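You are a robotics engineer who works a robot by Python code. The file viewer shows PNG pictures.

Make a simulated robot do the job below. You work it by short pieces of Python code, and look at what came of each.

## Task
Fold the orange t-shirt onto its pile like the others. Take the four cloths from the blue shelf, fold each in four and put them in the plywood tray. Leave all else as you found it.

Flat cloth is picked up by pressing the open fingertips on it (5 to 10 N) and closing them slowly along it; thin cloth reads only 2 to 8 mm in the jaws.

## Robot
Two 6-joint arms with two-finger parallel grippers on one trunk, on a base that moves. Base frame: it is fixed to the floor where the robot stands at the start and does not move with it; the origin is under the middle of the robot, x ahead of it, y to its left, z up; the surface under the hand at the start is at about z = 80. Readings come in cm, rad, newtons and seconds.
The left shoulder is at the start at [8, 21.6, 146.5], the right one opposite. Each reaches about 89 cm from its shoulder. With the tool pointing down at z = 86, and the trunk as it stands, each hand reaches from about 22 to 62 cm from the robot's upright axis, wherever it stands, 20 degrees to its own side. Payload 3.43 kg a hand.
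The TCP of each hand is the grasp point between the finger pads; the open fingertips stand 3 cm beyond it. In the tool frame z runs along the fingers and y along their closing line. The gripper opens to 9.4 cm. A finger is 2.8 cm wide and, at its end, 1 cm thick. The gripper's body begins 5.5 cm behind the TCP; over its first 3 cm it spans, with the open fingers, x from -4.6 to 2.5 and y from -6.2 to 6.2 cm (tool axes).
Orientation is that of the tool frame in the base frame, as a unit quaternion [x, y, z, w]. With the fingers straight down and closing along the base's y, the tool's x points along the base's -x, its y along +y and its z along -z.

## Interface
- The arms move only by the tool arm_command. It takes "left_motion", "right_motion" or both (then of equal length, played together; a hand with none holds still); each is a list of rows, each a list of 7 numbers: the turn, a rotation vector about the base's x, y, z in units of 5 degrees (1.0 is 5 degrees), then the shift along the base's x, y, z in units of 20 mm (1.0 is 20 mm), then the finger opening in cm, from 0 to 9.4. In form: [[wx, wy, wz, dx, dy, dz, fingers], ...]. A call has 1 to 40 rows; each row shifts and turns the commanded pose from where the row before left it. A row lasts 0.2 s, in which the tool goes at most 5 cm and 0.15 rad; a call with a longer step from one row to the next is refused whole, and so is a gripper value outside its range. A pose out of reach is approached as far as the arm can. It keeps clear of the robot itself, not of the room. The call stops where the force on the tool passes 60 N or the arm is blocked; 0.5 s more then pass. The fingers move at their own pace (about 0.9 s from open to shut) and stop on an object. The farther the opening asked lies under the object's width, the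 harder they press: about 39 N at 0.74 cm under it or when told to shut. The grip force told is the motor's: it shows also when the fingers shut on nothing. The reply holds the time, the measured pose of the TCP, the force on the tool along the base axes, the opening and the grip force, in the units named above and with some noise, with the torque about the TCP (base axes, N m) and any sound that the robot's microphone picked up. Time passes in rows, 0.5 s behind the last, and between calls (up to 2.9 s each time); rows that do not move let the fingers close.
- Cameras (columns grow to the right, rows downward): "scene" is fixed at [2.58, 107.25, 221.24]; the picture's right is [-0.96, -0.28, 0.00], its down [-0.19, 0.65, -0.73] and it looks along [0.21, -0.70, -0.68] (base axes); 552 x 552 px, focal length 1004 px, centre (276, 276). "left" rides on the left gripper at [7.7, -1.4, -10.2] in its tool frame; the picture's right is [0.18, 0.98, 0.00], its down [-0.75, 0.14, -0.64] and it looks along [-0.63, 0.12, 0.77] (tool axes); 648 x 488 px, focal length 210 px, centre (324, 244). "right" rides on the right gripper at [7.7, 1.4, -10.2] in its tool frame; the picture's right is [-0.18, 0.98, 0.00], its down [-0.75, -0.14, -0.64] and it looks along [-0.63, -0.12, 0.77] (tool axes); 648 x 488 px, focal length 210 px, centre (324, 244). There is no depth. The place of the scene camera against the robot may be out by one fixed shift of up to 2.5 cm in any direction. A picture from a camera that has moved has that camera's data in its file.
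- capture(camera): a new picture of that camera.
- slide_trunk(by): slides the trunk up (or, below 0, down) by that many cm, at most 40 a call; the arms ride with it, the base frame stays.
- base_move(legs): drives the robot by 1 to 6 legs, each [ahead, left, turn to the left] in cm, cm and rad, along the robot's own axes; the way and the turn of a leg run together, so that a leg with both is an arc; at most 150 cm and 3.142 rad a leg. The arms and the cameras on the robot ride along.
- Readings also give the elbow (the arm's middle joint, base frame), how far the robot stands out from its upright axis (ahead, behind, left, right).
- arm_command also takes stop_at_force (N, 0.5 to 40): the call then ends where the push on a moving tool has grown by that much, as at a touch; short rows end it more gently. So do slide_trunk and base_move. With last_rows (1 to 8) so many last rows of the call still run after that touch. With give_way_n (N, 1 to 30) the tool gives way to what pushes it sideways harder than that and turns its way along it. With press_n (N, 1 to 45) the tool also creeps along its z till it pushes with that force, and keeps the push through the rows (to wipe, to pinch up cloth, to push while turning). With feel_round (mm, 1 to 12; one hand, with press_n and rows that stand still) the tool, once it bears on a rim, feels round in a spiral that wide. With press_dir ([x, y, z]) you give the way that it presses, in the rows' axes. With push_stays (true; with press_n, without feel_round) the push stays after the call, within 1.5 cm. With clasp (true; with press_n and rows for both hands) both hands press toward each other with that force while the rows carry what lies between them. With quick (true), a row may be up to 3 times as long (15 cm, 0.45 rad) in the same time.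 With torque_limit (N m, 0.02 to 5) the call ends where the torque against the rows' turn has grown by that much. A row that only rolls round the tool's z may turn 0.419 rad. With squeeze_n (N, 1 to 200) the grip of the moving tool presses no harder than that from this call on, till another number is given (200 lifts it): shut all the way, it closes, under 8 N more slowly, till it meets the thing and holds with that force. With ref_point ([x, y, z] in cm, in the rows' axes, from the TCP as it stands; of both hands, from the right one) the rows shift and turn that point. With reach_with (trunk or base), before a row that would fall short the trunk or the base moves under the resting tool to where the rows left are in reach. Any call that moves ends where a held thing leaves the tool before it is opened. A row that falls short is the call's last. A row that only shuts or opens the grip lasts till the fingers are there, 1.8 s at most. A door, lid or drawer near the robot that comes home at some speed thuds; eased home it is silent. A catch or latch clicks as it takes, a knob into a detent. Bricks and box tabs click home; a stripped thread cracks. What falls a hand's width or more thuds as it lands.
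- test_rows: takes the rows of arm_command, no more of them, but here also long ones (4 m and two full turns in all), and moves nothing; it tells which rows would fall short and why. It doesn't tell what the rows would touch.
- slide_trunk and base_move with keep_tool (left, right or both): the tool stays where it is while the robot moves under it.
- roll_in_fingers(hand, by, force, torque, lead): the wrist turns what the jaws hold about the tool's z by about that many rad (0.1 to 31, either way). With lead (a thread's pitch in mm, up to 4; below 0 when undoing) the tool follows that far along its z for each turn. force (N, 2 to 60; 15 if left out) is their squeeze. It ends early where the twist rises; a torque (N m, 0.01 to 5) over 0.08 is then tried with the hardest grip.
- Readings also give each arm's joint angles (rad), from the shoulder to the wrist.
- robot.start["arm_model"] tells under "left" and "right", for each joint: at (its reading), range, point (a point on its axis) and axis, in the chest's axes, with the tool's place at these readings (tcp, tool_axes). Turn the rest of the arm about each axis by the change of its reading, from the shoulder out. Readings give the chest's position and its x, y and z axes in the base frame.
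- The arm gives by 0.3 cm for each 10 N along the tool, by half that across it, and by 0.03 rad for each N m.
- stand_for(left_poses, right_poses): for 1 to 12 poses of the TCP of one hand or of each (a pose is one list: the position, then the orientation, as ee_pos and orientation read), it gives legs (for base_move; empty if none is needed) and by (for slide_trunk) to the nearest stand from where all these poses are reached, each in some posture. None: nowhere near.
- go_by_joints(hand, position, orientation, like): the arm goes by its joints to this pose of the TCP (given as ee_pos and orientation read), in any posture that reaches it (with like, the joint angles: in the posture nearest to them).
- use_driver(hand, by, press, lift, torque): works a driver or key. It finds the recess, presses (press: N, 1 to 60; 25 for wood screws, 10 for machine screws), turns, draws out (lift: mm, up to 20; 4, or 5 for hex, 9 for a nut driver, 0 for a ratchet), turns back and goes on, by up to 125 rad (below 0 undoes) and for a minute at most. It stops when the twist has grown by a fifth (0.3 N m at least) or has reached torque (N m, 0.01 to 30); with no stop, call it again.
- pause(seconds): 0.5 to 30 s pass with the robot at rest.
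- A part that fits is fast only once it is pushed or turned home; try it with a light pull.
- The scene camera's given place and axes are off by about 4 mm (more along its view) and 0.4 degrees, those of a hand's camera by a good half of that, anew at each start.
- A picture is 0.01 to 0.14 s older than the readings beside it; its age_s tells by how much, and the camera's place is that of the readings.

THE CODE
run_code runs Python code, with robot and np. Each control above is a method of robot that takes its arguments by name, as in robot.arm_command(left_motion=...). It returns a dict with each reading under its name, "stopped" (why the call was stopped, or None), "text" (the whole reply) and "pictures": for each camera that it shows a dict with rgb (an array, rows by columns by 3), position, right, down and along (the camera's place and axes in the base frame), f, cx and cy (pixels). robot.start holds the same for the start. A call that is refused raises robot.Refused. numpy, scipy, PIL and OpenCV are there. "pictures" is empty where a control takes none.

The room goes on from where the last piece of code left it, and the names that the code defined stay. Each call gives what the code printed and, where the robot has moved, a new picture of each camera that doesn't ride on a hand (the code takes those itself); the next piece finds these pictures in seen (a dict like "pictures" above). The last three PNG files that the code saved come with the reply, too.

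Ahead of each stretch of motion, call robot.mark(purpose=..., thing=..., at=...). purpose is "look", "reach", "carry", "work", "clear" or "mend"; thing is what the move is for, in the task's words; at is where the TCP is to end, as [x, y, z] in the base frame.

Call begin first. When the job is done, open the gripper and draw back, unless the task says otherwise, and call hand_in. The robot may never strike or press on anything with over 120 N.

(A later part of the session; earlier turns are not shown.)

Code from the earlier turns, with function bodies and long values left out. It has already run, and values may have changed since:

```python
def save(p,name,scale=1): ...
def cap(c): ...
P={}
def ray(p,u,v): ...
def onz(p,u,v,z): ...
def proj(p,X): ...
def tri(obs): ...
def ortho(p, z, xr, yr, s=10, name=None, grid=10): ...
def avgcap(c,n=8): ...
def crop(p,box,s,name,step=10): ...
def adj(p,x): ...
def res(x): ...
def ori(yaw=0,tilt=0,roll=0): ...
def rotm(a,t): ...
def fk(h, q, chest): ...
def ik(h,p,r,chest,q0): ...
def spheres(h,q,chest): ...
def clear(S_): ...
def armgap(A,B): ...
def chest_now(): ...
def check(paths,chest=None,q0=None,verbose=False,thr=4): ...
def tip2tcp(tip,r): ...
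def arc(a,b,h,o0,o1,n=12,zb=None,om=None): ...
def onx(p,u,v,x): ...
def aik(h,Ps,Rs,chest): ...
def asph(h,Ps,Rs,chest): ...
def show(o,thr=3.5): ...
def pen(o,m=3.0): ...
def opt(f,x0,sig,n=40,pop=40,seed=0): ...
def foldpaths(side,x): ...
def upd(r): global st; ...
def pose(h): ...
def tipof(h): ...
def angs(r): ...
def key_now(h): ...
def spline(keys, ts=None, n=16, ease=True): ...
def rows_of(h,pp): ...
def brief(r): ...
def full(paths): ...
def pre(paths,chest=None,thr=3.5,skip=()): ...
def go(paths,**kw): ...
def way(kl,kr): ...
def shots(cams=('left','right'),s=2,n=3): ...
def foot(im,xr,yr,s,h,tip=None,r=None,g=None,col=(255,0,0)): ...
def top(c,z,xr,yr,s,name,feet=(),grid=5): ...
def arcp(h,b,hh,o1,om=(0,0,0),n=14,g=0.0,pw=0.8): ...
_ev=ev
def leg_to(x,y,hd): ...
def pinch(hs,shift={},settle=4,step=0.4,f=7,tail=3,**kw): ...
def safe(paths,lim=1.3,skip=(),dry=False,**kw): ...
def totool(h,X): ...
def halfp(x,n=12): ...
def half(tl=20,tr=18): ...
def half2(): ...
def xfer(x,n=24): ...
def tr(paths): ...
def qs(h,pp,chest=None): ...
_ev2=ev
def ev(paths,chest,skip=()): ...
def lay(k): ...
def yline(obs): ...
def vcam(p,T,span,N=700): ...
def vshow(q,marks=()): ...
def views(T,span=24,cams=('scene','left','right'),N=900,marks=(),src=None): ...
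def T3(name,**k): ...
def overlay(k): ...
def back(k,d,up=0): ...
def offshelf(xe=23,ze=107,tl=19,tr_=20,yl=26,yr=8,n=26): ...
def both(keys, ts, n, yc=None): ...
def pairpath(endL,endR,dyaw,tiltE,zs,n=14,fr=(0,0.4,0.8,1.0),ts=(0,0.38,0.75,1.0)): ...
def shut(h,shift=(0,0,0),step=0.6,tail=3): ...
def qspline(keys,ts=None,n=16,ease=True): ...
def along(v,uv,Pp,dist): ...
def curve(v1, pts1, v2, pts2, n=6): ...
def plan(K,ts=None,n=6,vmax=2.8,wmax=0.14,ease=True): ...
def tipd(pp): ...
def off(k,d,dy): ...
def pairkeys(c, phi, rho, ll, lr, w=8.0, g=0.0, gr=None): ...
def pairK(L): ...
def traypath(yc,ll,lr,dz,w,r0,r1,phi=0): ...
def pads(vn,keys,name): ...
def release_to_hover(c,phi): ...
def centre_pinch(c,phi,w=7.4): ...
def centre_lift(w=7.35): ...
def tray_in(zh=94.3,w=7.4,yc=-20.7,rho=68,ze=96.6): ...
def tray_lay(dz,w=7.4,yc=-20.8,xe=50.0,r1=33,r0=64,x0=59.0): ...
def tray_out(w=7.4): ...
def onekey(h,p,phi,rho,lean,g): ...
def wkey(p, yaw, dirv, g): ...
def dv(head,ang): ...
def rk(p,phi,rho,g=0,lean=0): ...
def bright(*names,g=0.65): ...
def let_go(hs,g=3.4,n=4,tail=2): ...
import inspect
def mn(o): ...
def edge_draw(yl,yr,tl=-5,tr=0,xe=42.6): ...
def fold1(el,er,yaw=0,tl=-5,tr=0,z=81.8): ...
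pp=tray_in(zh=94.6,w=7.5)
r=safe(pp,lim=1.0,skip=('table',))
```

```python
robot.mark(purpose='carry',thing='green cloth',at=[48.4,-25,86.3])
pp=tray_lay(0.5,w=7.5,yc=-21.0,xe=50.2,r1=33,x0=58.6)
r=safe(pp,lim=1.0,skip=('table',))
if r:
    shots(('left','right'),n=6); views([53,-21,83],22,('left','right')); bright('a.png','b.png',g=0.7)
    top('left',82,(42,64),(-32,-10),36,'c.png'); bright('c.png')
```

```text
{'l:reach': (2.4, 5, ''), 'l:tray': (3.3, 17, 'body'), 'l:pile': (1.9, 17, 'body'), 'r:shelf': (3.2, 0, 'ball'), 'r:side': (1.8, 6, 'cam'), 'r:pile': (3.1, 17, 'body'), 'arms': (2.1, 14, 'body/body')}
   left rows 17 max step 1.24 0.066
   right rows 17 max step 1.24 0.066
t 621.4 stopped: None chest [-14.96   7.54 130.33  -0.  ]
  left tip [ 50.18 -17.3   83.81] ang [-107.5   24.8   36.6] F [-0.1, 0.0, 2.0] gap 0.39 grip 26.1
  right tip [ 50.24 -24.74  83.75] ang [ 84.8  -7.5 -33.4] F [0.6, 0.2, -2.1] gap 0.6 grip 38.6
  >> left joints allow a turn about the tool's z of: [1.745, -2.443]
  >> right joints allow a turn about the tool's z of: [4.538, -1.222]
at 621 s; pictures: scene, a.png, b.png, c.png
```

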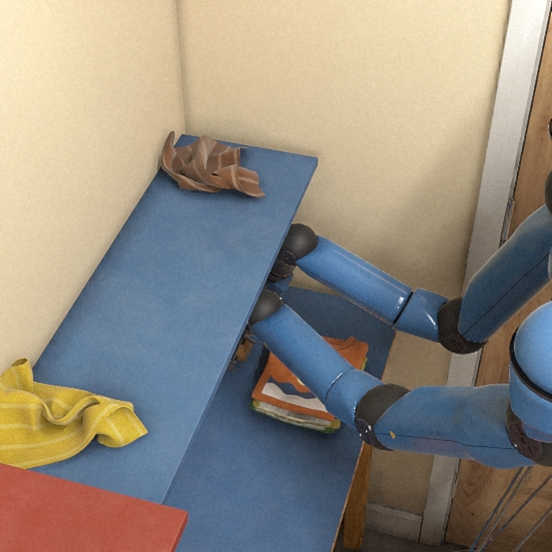

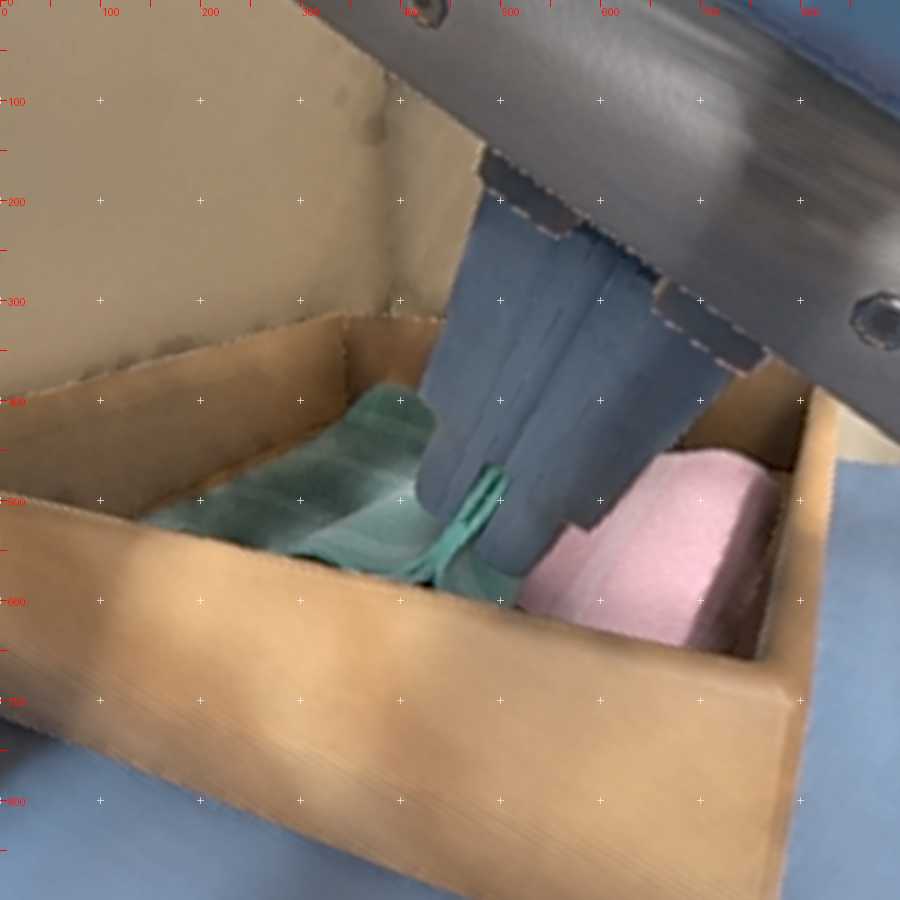

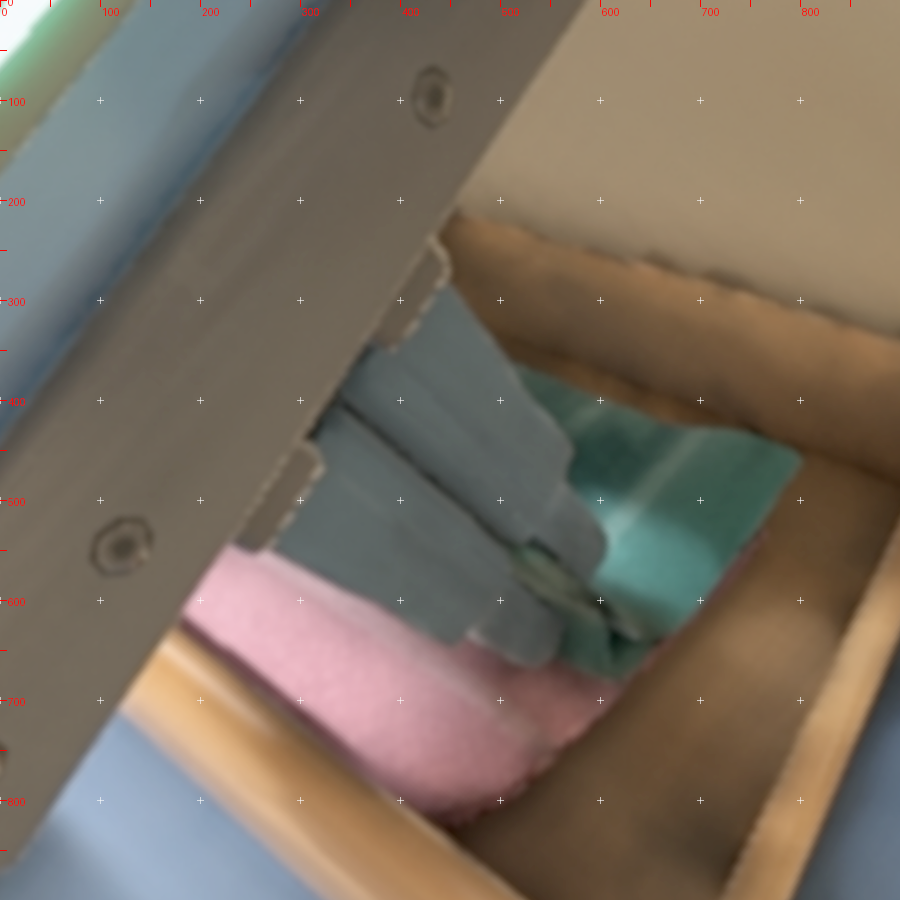

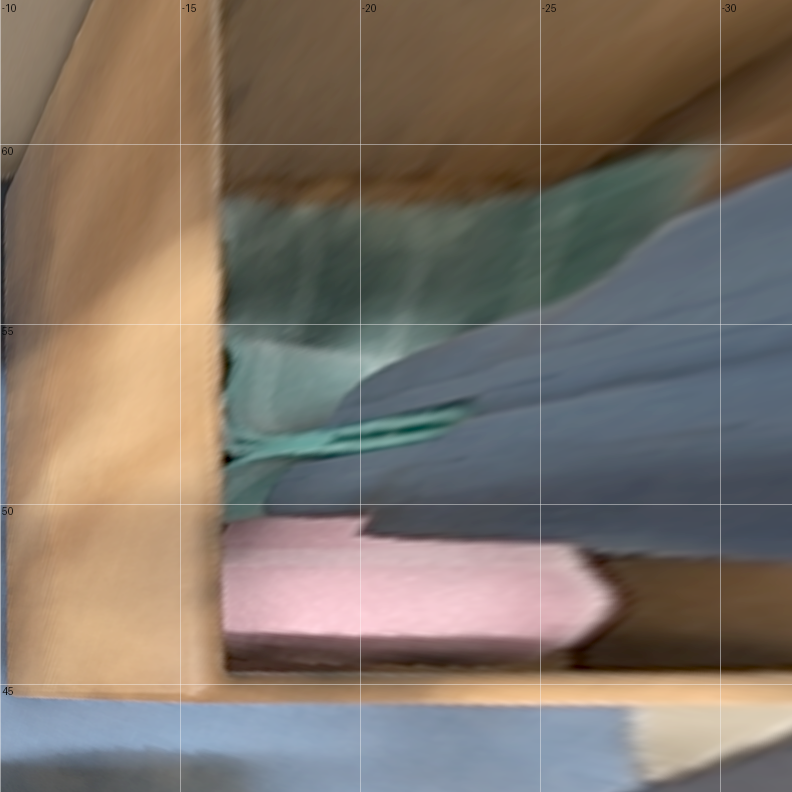

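```python
robot.mark(purpose='clear',thing='green cloth',at=[49.5,-25,87])
r=let_go(['left','right'],g=3.4,n=3,tail=2)
shots(('left','right'),n=6); views([52,-21,83.5],18,('left','right')); bright('a.png','b.png',g=0.7)
```

```text
t 623.2 stopped: None chest [-14.97   7.54 130.33  -0.  ]
  left tip [ 51.25 -17.29  84.49] ang [-107.5   24.8   36.6] F [-1.0, -0.2, 0.6] gap 3.36 grip 0.0
  right tip [ 51.31 -24.72  84.51] ang [ 84.9  -7.5 -33.4] F [1.3, -0.2, -2.3] gap 3.36 grip 0.1
  >> left joints allow a turn about the tool's z of: [1.745, -2.443]
  >> right joints allow a turn about the tool's z of: [4.538, -1.222]
at 623 s; pictures: scene, right.png, a.png, b.png
```

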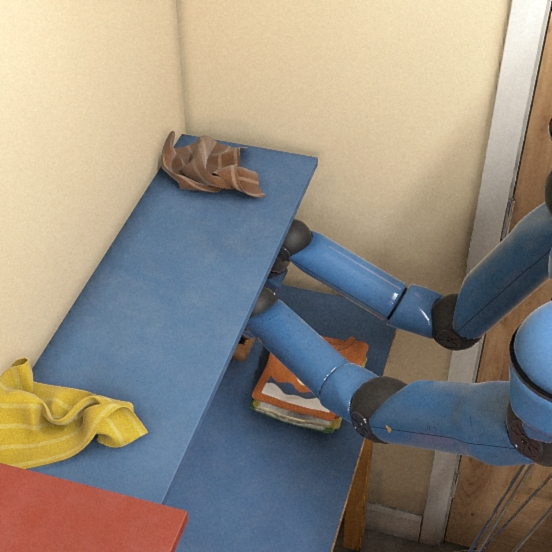

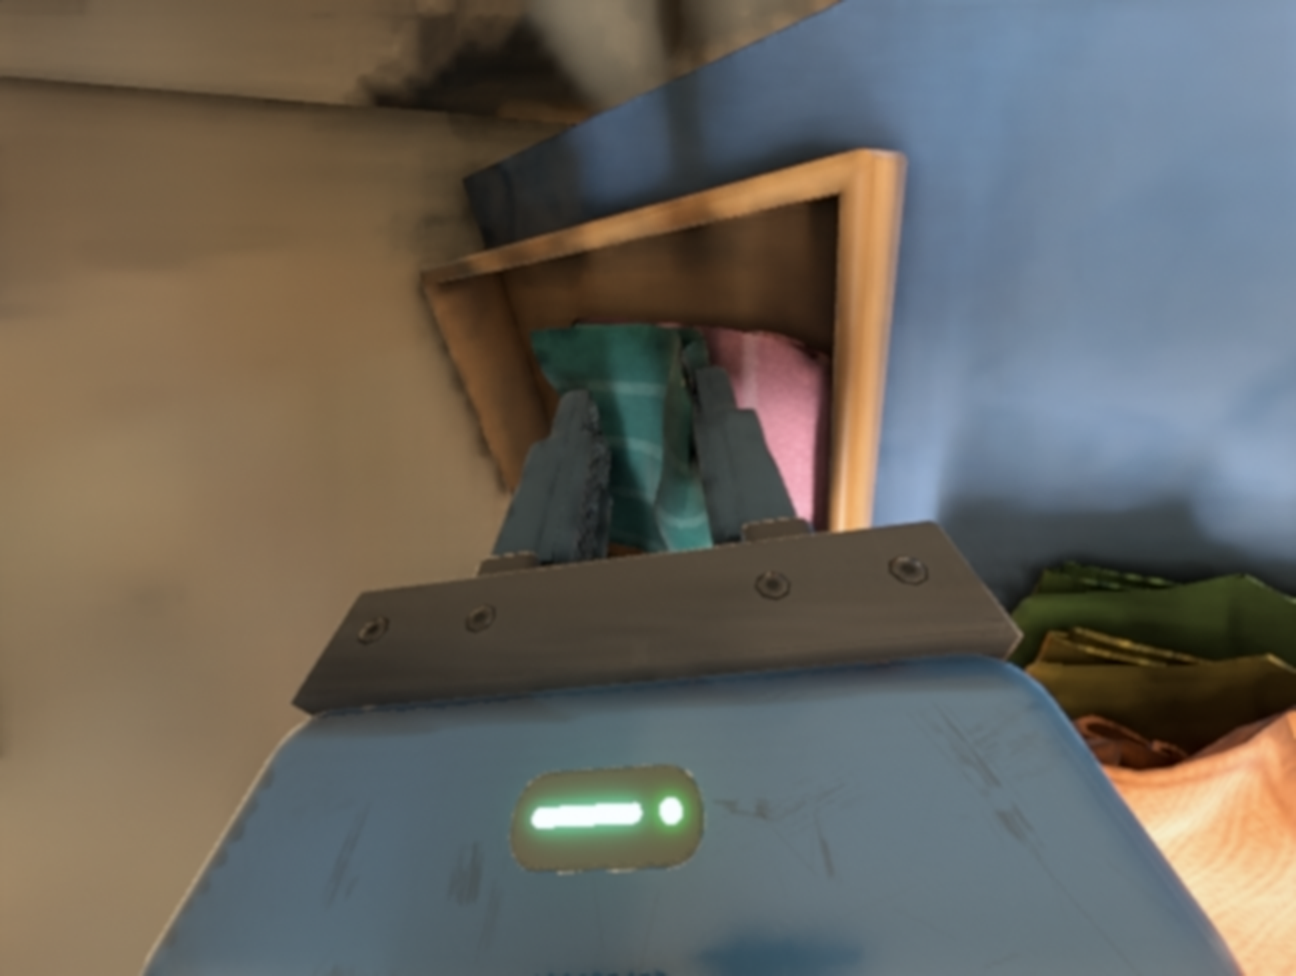

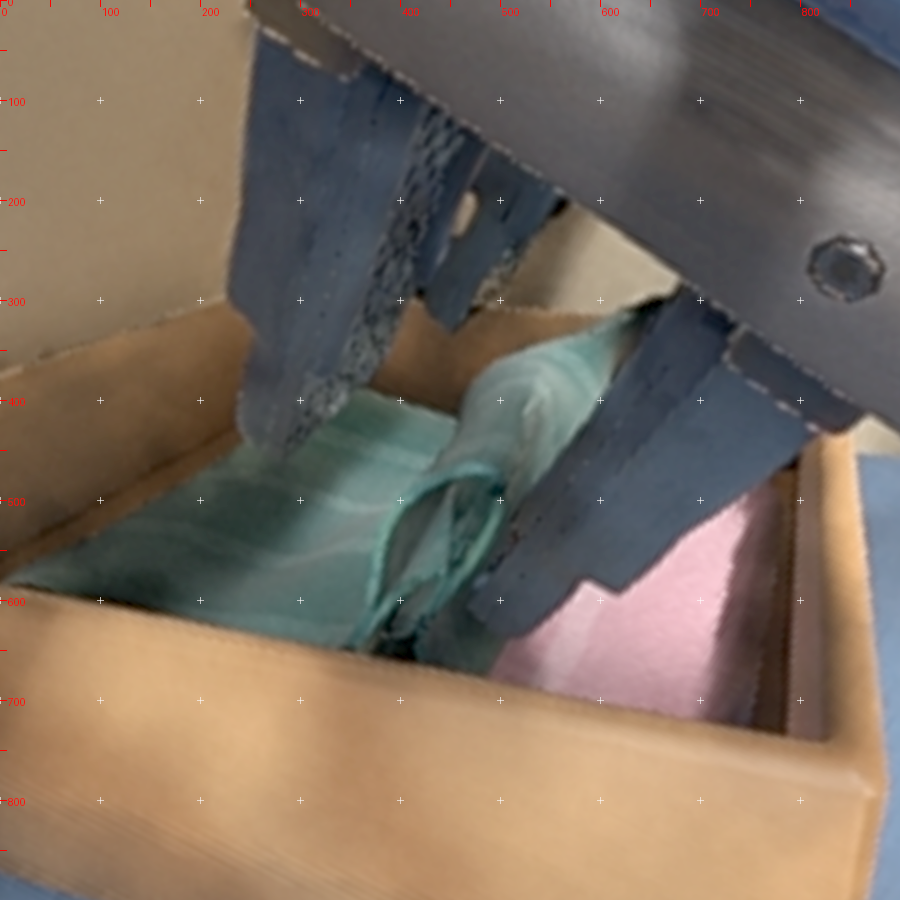

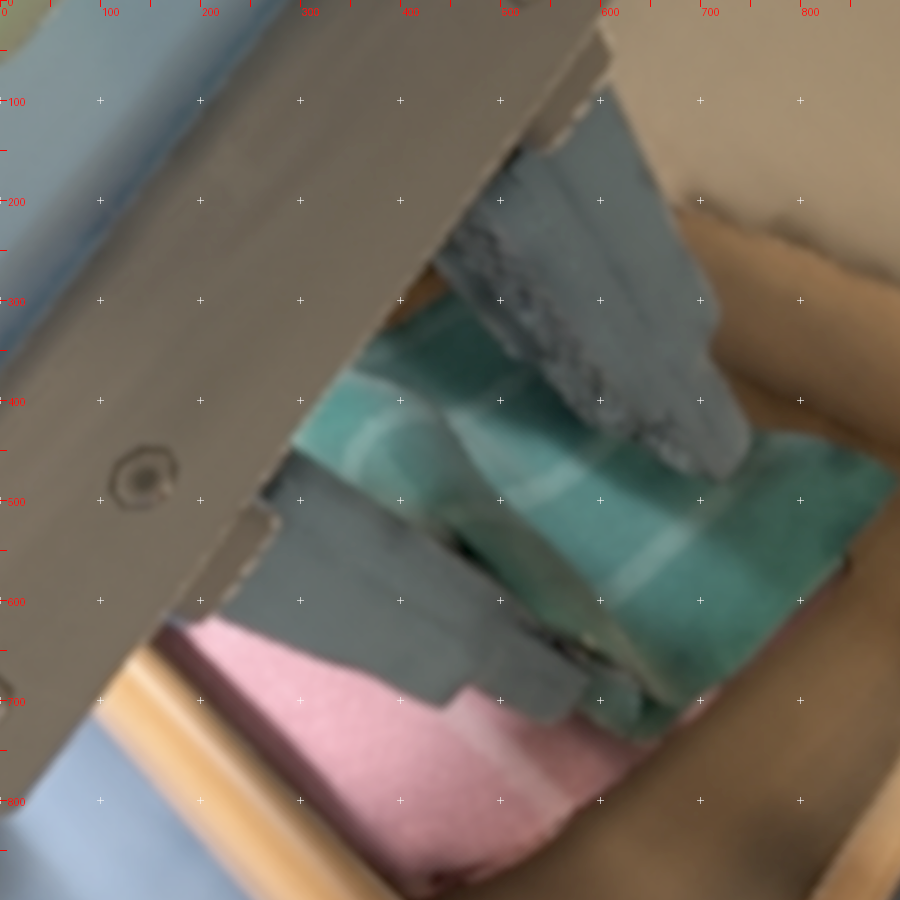

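```python
kl,kr=key_now('left'),key_now('right'); c=(np.array(kl[:3])+np.array(kr[:3]))/2
L=[((c[0]-1.4,c[1],c[2]+1.2),0,37,30,9,7.5,3.4),((c[0]-3.4,c[1]+0.2,c[2]+3.6),0,44,30,9,7.9,3.4)]
K=pairK(L); K['left']=[kl]+K['left']; K['right']=[kr]+K['right']
pp=plan(K,[0,1,2],n=7,vmax=1.2)
robot.mark(purpose='clear',thing='green cloth',at=[45.8,-25,90.3])
r=safe(pp,lim=1.0,skip=('table',))
if r:
    shots(('left','right'),n=6); views([52,-21,83],22,('left','right')); bright('a.png','b.png',g=0.7)
    top('left',82,(42,64),(-32,-10),36,'c.png'); bright('c.png')
```

```text
{'l:reach': (3.2, 0, ''), 'l:pile': (2.4, 4, 'body'), 'r:shelf': (3.0, 3, 'ball'), 'r:side': (1.8, 5, 'cam'), 'arms': (2.0, 0, 'body/body')}
   left rows 7 max step 1.04 0.04
   right rows 7 max step 1.04 0.04
t 625.1 stopped: None chest [-14.98   7.54 130.33  -0.  ]
  left tip [ 47.85 -16.84  88.07] ang [-111.9   20.9   48. ] F [-0.1, -0.4, 0.8] gap 3.36 grip 0.2
  right tip [ 47.86 -24.82  88.12] ang [ 83.9  -6.6 -44.2] F [2.8, -1.2, -1.5] gap 3.36 grip 0.2
  >> left joints allow a turn about the tool's z of: [1.92, -2.618]
  >> right joints allow a turn about the tool's z of: [4.712, -1.222]
at 625 s; pictures: scene, a.png, b.png, c.png
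```

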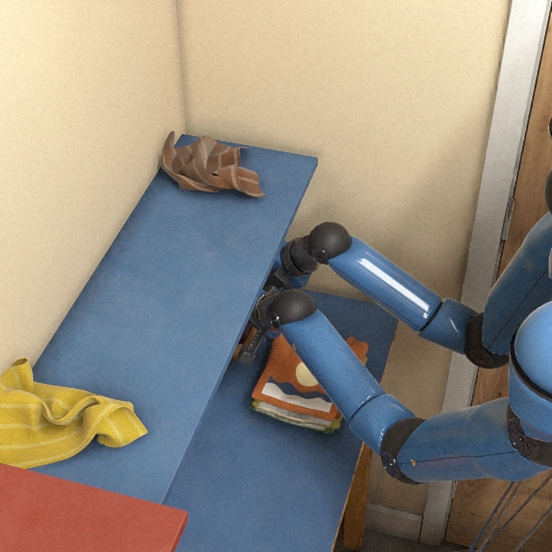

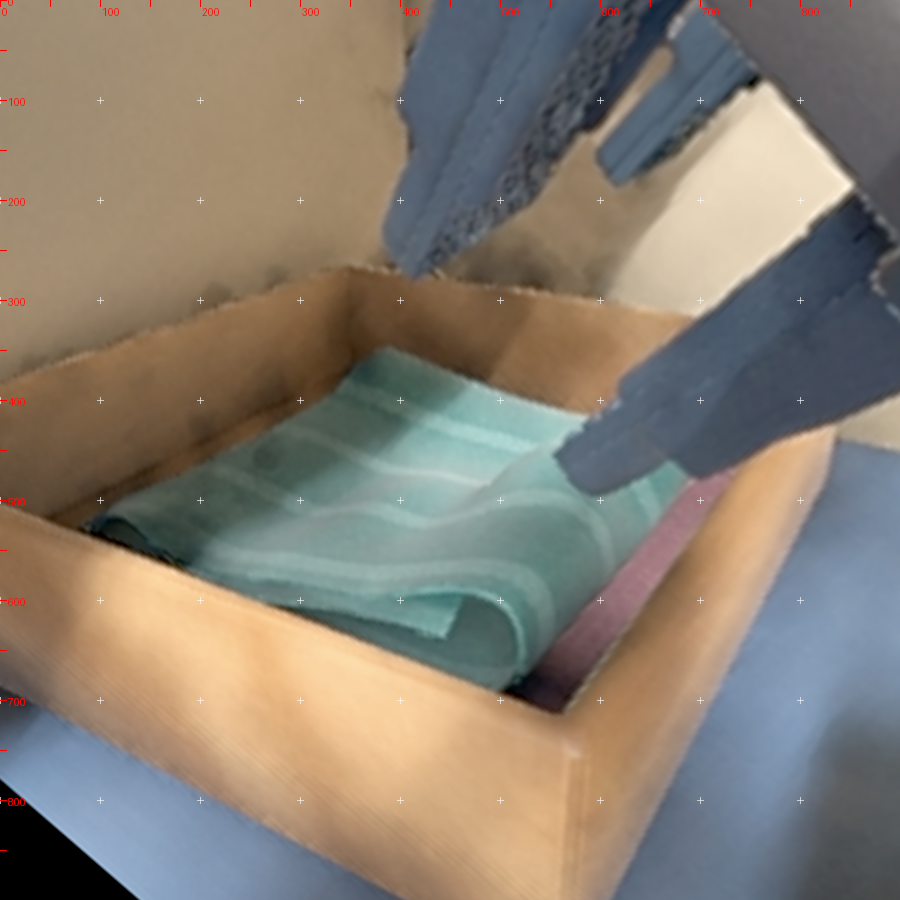

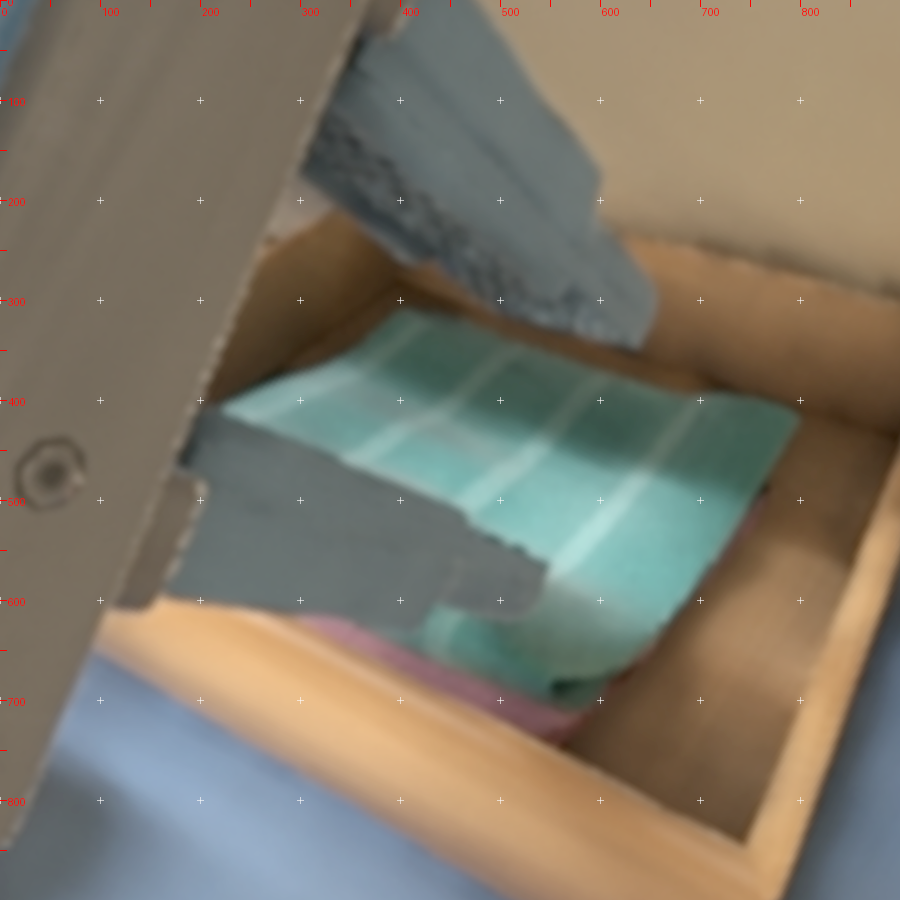

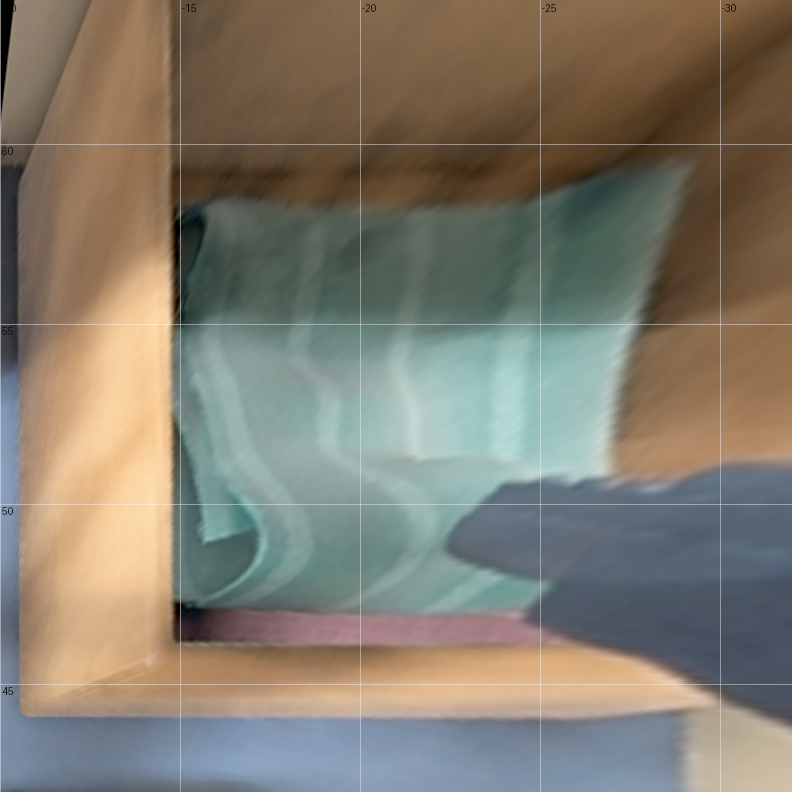

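```python
shots(('scene',),n=16)
v=vcam(P['scene'],(52,-23,115),28,900); vshow(v,()).save('a.png'); bright('a.png',g=0.8)
v=vcam(P['scene'],(52,27,115),30,900); vshow(v,()).save('b.png')
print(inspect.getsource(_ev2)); 
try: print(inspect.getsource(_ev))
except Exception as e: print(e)
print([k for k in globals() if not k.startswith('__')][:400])
```

```text
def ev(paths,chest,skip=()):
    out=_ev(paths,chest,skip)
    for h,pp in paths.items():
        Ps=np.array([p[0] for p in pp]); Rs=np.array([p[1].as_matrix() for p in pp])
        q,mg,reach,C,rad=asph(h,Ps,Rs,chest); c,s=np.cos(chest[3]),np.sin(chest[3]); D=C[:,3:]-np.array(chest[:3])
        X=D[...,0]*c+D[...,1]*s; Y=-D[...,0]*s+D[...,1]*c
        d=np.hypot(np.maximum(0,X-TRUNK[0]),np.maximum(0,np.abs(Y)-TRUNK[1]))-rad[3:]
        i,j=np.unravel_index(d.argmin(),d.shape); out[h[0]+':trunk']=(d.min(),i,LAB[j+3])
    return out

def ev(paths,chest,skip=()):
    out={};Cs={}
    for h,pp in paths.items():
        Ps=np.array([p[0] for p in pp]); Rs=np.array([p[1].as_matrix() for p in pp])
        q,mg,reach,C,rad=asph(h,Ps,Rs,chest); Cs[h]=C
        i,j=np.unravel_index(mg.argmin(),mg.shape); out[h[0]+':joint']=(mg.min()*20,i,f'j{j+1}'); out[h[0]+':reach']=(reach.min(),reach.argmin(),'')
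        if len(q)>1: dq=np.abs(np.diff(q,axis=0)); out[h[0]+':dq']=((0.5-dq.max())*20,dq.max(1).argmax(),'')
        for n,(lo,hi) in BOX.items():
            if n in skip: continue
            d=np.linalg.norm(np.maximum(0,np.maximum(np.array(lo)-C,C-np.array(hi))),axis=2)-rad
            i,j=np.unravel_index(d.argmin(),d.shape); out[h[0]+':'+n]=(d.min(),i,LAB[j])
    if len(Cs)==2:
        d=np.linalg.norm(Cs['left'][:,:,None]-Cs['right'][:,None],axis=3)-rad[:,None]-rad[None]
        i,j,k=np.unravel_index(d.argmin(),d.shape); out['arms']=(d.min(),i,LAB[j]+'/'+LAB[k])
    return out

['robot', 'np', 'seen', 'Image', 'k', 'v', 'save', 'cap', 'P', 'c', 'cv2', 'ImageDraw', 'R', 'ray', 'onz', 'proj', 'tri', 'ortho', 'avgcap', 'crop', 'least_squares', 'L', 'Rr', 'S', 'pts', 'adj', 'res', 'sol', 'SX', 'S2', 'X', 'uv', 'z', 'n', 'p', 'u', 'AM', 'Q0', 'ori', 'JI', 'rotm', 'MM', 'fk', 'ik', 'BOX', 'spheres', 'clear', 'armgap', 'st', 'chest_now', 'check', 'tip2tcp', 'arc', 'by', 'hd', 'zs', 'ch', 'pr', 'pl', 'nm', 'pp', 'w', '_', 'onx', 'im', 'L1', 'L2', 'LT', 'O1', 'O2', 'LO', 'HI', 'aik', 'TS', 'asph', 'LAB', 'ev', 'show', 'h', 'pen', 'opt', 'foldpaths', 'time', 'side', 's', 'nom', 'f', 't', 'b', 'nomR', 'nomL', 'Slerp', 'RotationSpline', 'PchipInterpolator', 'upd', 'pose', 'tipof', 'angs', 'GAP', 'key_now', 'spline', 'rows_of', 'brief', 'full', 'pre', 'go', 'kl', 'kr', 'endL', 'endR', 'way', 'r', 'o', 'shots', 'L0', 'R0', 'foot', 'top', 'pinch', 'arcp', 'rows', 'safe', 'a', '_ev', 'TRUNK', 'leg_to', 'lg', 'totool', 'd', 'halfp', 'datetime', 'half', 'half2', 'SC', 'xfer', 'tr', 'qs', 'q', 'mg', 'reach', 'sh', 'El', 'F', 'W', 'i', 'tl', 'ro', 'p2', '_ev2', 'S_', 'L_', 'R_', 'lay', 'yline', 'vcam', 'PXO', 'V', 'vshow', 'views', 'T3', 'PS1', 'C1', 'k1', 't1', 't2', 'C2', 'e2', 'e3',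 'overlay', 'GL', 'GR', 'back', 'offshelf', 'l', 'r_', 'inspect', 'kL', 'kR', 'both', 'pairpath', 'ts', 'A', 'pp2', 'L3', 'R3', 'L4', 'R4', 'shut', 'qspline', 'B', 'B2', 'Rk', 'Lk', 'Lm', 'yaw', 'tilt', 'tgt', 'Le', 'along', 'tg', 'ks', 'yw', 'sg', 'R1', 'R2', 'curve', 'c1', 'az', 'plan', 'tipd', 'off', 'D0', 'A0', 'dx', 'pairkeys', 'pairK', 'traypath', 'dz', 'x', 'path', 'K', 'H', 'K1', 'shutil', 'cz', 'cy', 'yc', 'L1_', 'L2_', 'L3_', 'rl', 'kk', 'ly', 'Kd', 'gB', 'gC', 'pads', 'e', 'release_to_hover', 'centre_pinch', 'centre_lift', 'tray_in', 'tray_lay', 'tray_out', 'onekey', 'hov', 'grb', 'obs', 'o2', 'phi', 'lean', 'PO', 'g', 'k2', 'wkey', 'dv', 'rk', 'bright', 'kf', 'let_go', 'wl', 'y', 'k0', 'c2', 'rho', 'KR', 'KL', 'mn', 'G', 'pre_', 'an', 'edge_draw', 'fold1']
at 625 s; pictures: scene.png, a.png, b.png
```

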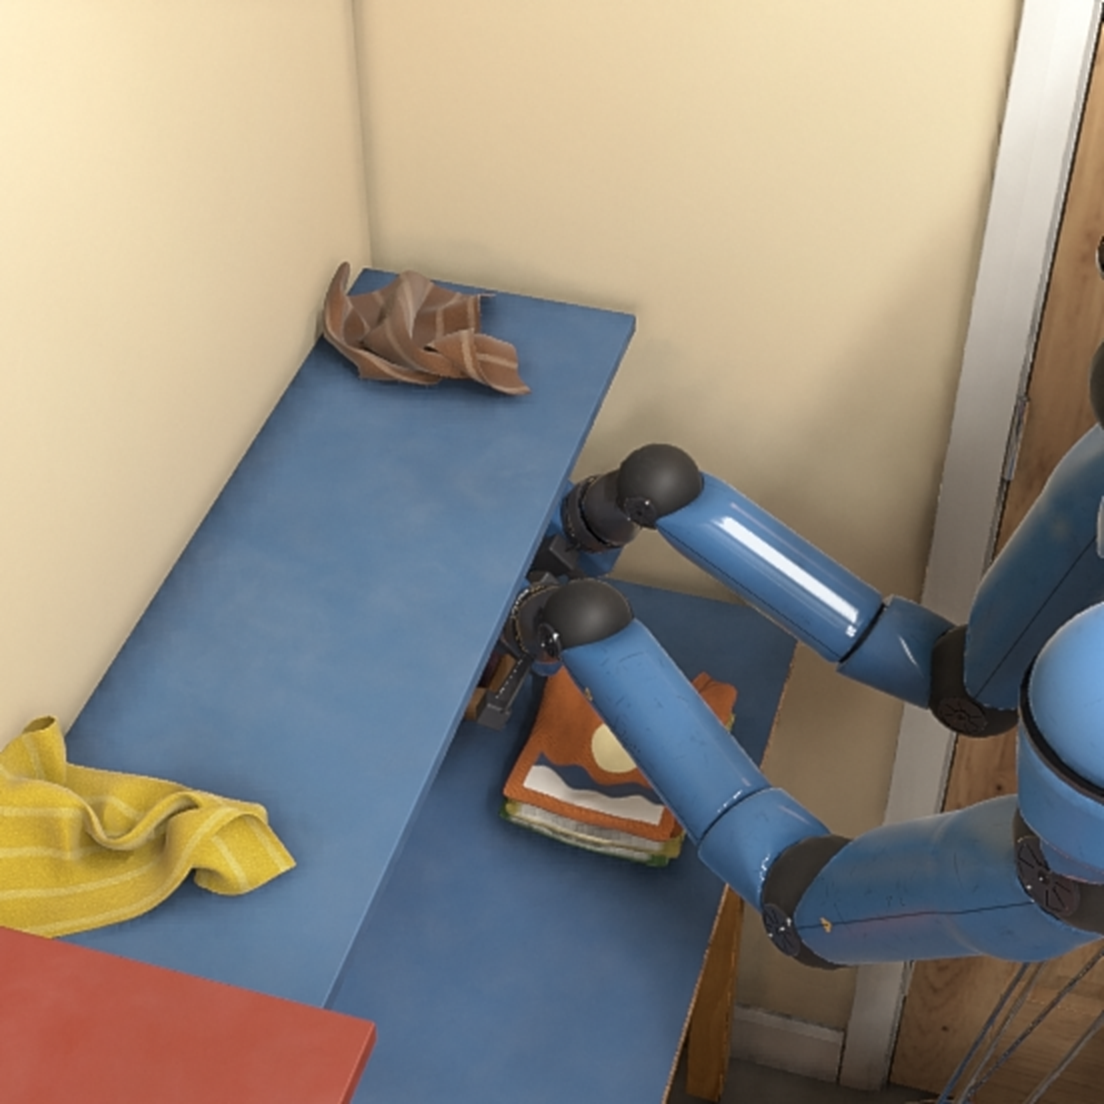

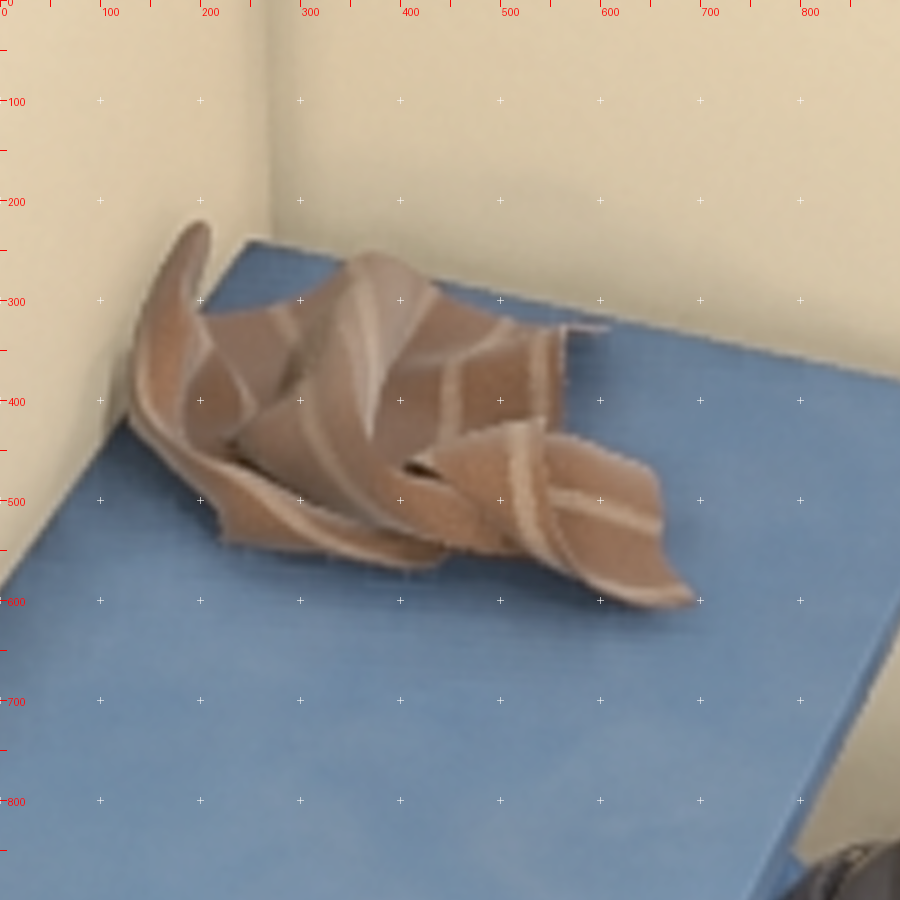

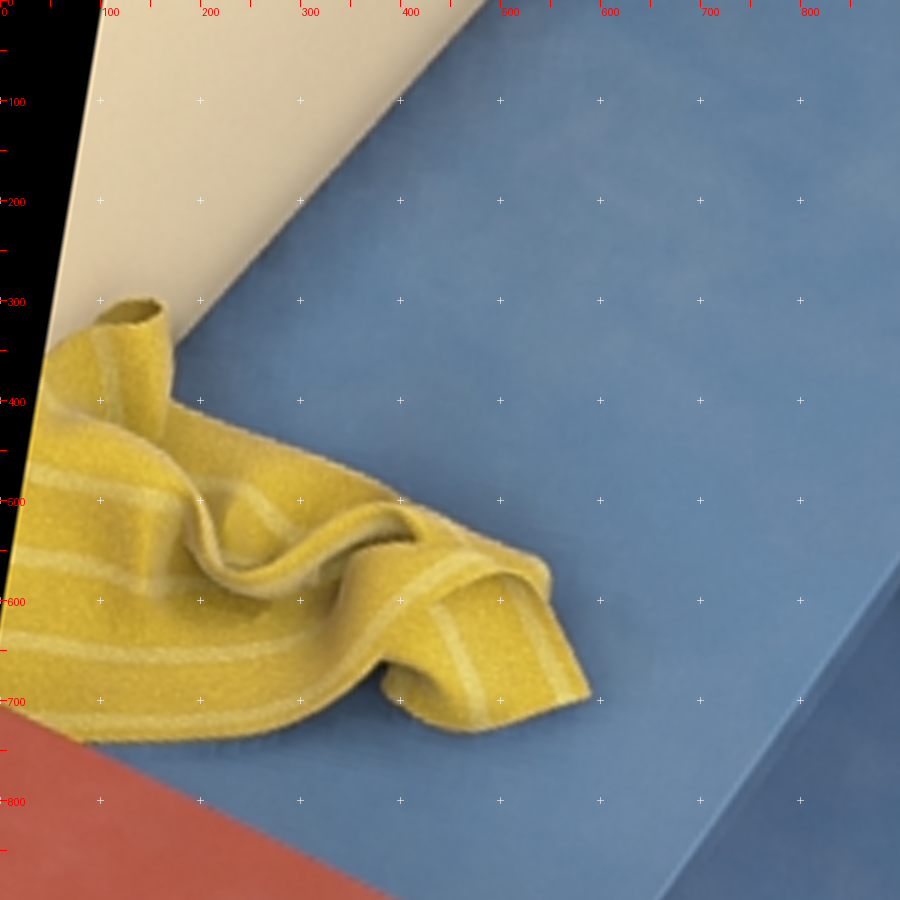

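```python
def to_hover(yl,yr,yawl=0,yawr=0,g=3.0):
    kl,kr=key_now('left'),key_now('right')
    KL=[kl,wkey((41.5,kl[1]+(yl-kl[1])*0.5,94),-70,dv(-15,54),g),wkey((36,kl[1]+(yl-kl[1])*0.92,98.5),-30+yawl/2,dv(-8,49),g),[35,yl,100.3,yawl,42,0,g]]
    KR=[kr,wkey((41.5,kr[1]+(yr-kr[1])*0.5,94),65,dv(0,52),g),wkey((36,kr[1]+(yr-kr[1])*0.92,98.5),28+yawr/2,dv(0,47),g),[35,yr,100.3,yawr,42,0,g]]
    return plan({'left':KL,'right':KR},[0,1.1,2.1,3],n=12,vmax=2.8,wmax=0.145)
pp=to_hover(-6,-23,yawl=-15)
safe(pp,dry=True,skip=('table',))
ch=list(chest_now()); ch[2]=150.2
for p in [dict(left=[35,-6,120.3,-15,42,0,3],right=[35,-23,120.3,0,42,0,3])]:
    o=ev({h:qspline([k,k],None,1) for h,k in p.items()},ch); show(o)
```

```text
{'l:pile': (3.2, 0, 'body'), 'r:joint': (2.4, 19, 'j4'), 'r:side': (0.9, 5, 'cam'), 'arms': (2.5, 0, 'body/body'), 'l:in:joint': (1.6, 13, 'j1')}
   left rows 20 max step 1.94 0.111
   right rows 20 max step 1.66 0.141
NOT RUN {'r:side': (np.float64(0.9176448533048562), np.int64(5), 'cam')}
{'r:joint': (2.4, 0, 'j4'), 'l:in:joint': (2.8, 0, 'j1')}
at 625 s; pictures: scene
```

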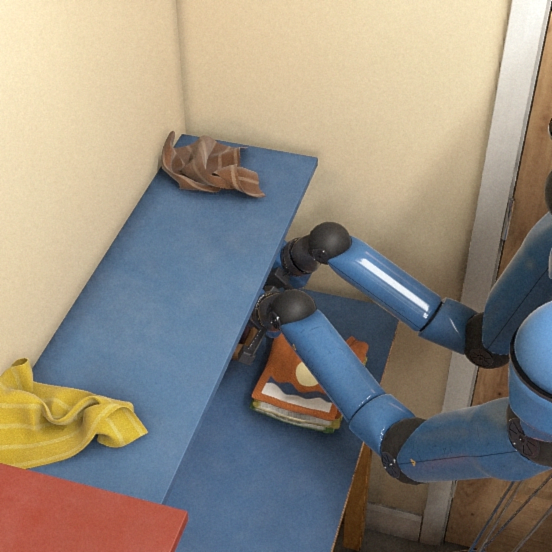

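```python
def to_hover(yl,yr,yawl=0,yawr=0,g=3.0):
    kl,kr=key_now('left'),key_now('right')
    KL=[kl,wkey((41.5,kl[1]+(yl-kl[1])*0.55,94),-70,dv(-17,54),g),wkey((36,kl[1]+(yl-kl[1])*0.92,98.5),-30+yawl/2,dv(-10,49),g),[35,yl,100.3,yawl,42,0,g]]
    KR=[kr,wkey((41.5,kr[1]+max(1.6,(yr-kr[1])*0.5),94),62,dv(-7,52),g),wkey((36,kr[1]+(yr-kr[1])*0.92,98.5),26+yawr/2,dv(-3,47),g),[35,yr,100.3,yawr,42,0,g]]
    return plan({'left':KL,'right':KR},[0,1.1,2.1,3],n=12,vmax=2.8,wmax=0.145)
pp=to_hover(-6,-22.5,yawl=-15)
robot.mark(purpose='reach',thing='brown cloth',at=[33,-22.5,122.5])
r=safe(pp,skip=('table',))
if r and not r['stopped']:
    shots(('left','right'),n=6); top('right',82.2,(42,64),(-32,-10),36,'a.png'); bright('a.png'); PT=dict(P)
    r=upd(robot.slide_trunk(by=150.2-chest_now()[2])); brief(r)
    shots(('scene','left','right'),n=8); views([51,-23,115],26); 
    top(PT['right'],82.2,(42,64),(-32,-10),36,'a.png'); bright('a.png')
```

```text
{'l:pile': (3.2, 0, 'body'), 'r:joint': (2.3, 18, 'j4'), 'r:side': (1.7, 0, 'cam'), 'arms': (2.5, 0, 'body/body'), 'l:in:joint': (1.8, 13, 'j1')}
   left rows 20 max step 1.88 0.112
   right rows 20 max step 1.66 0.144
t 630.3 stopped: None chest [-14.98   7.54 130.33  -0.  ]
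  left tip [ 35.09  -5.99 100.33] ang [-15.2  42.3   0.5] F [-1.5, -0.8, 0.6] gap 3.06 grip 0.1
  right tip [ 35.02 -22.35 100.31] ang [-0.4 42.1  0.4] F [0.8, -1.0, -0.6] gap 3.06 grip 0.1
  >> left joints allow a turn about the tool's z of: [3.316, -2.443]
  >> right joints allow a turn about the tool's z of: [3.142, -2.793]
t 633.3 stopped: None chest [-14.97   7.54 150.06  -0.  ]
  left tip [ 35.04  -6.02 120.17] ang [-15.2  42.3   0.5] F [-0.8, -1.3, 0.0] gap 3.06 grip 0.0
  right tip [ 35.06 -22.39 120.11] ang [-0.4 42.1  0.4] F [1.8, -0.3, -2.0] gap 3.06 grip 0.0
at 633 s; pictures: scene, b.png, c.png, a.png
```

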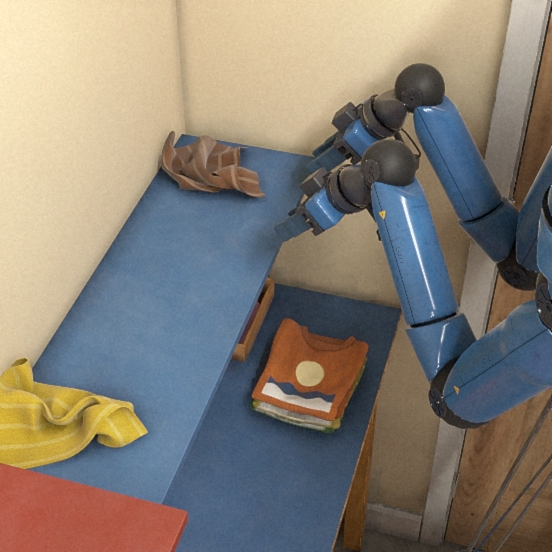

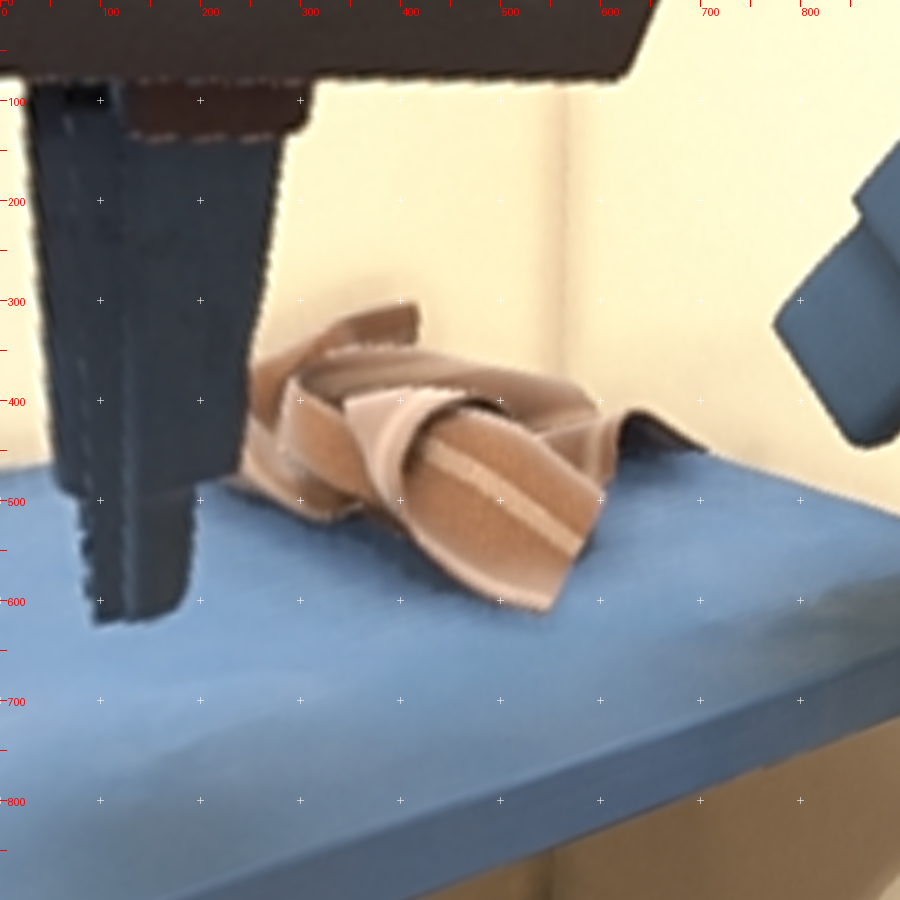

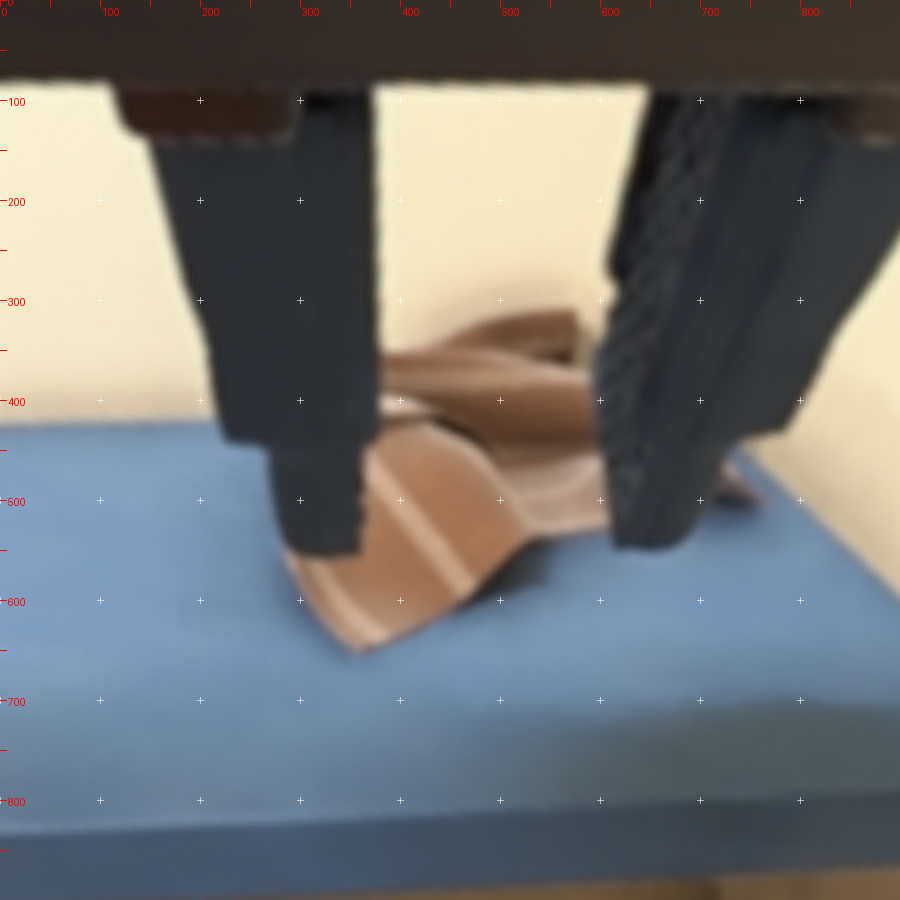

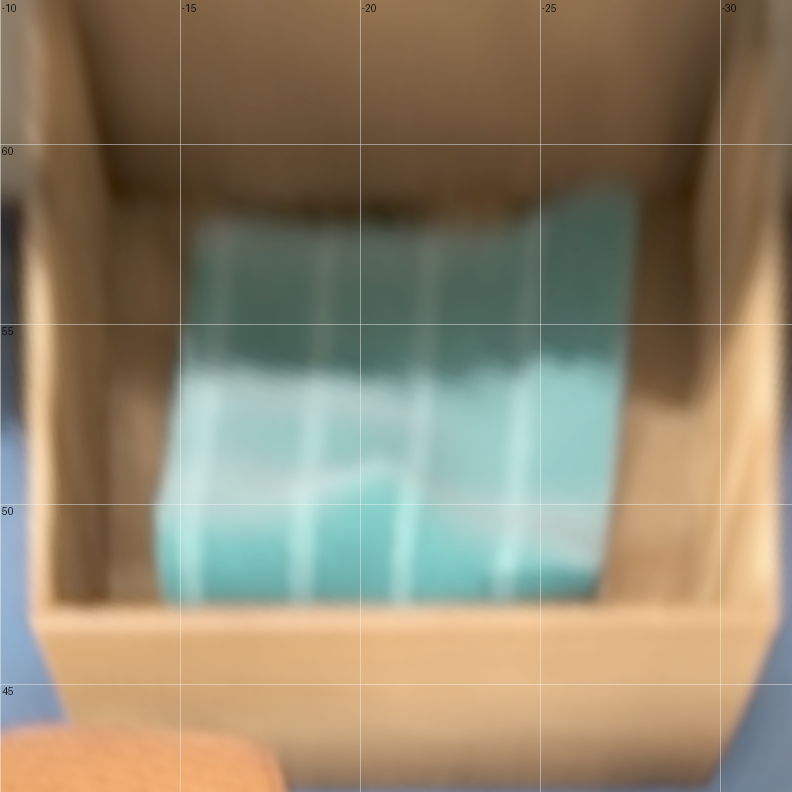

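```python
shots(('scene','left','right'),n=16); views([48,-24,114.5],18)
```

```text
at 633 s; pictures: a.png, b.png, c.png
```

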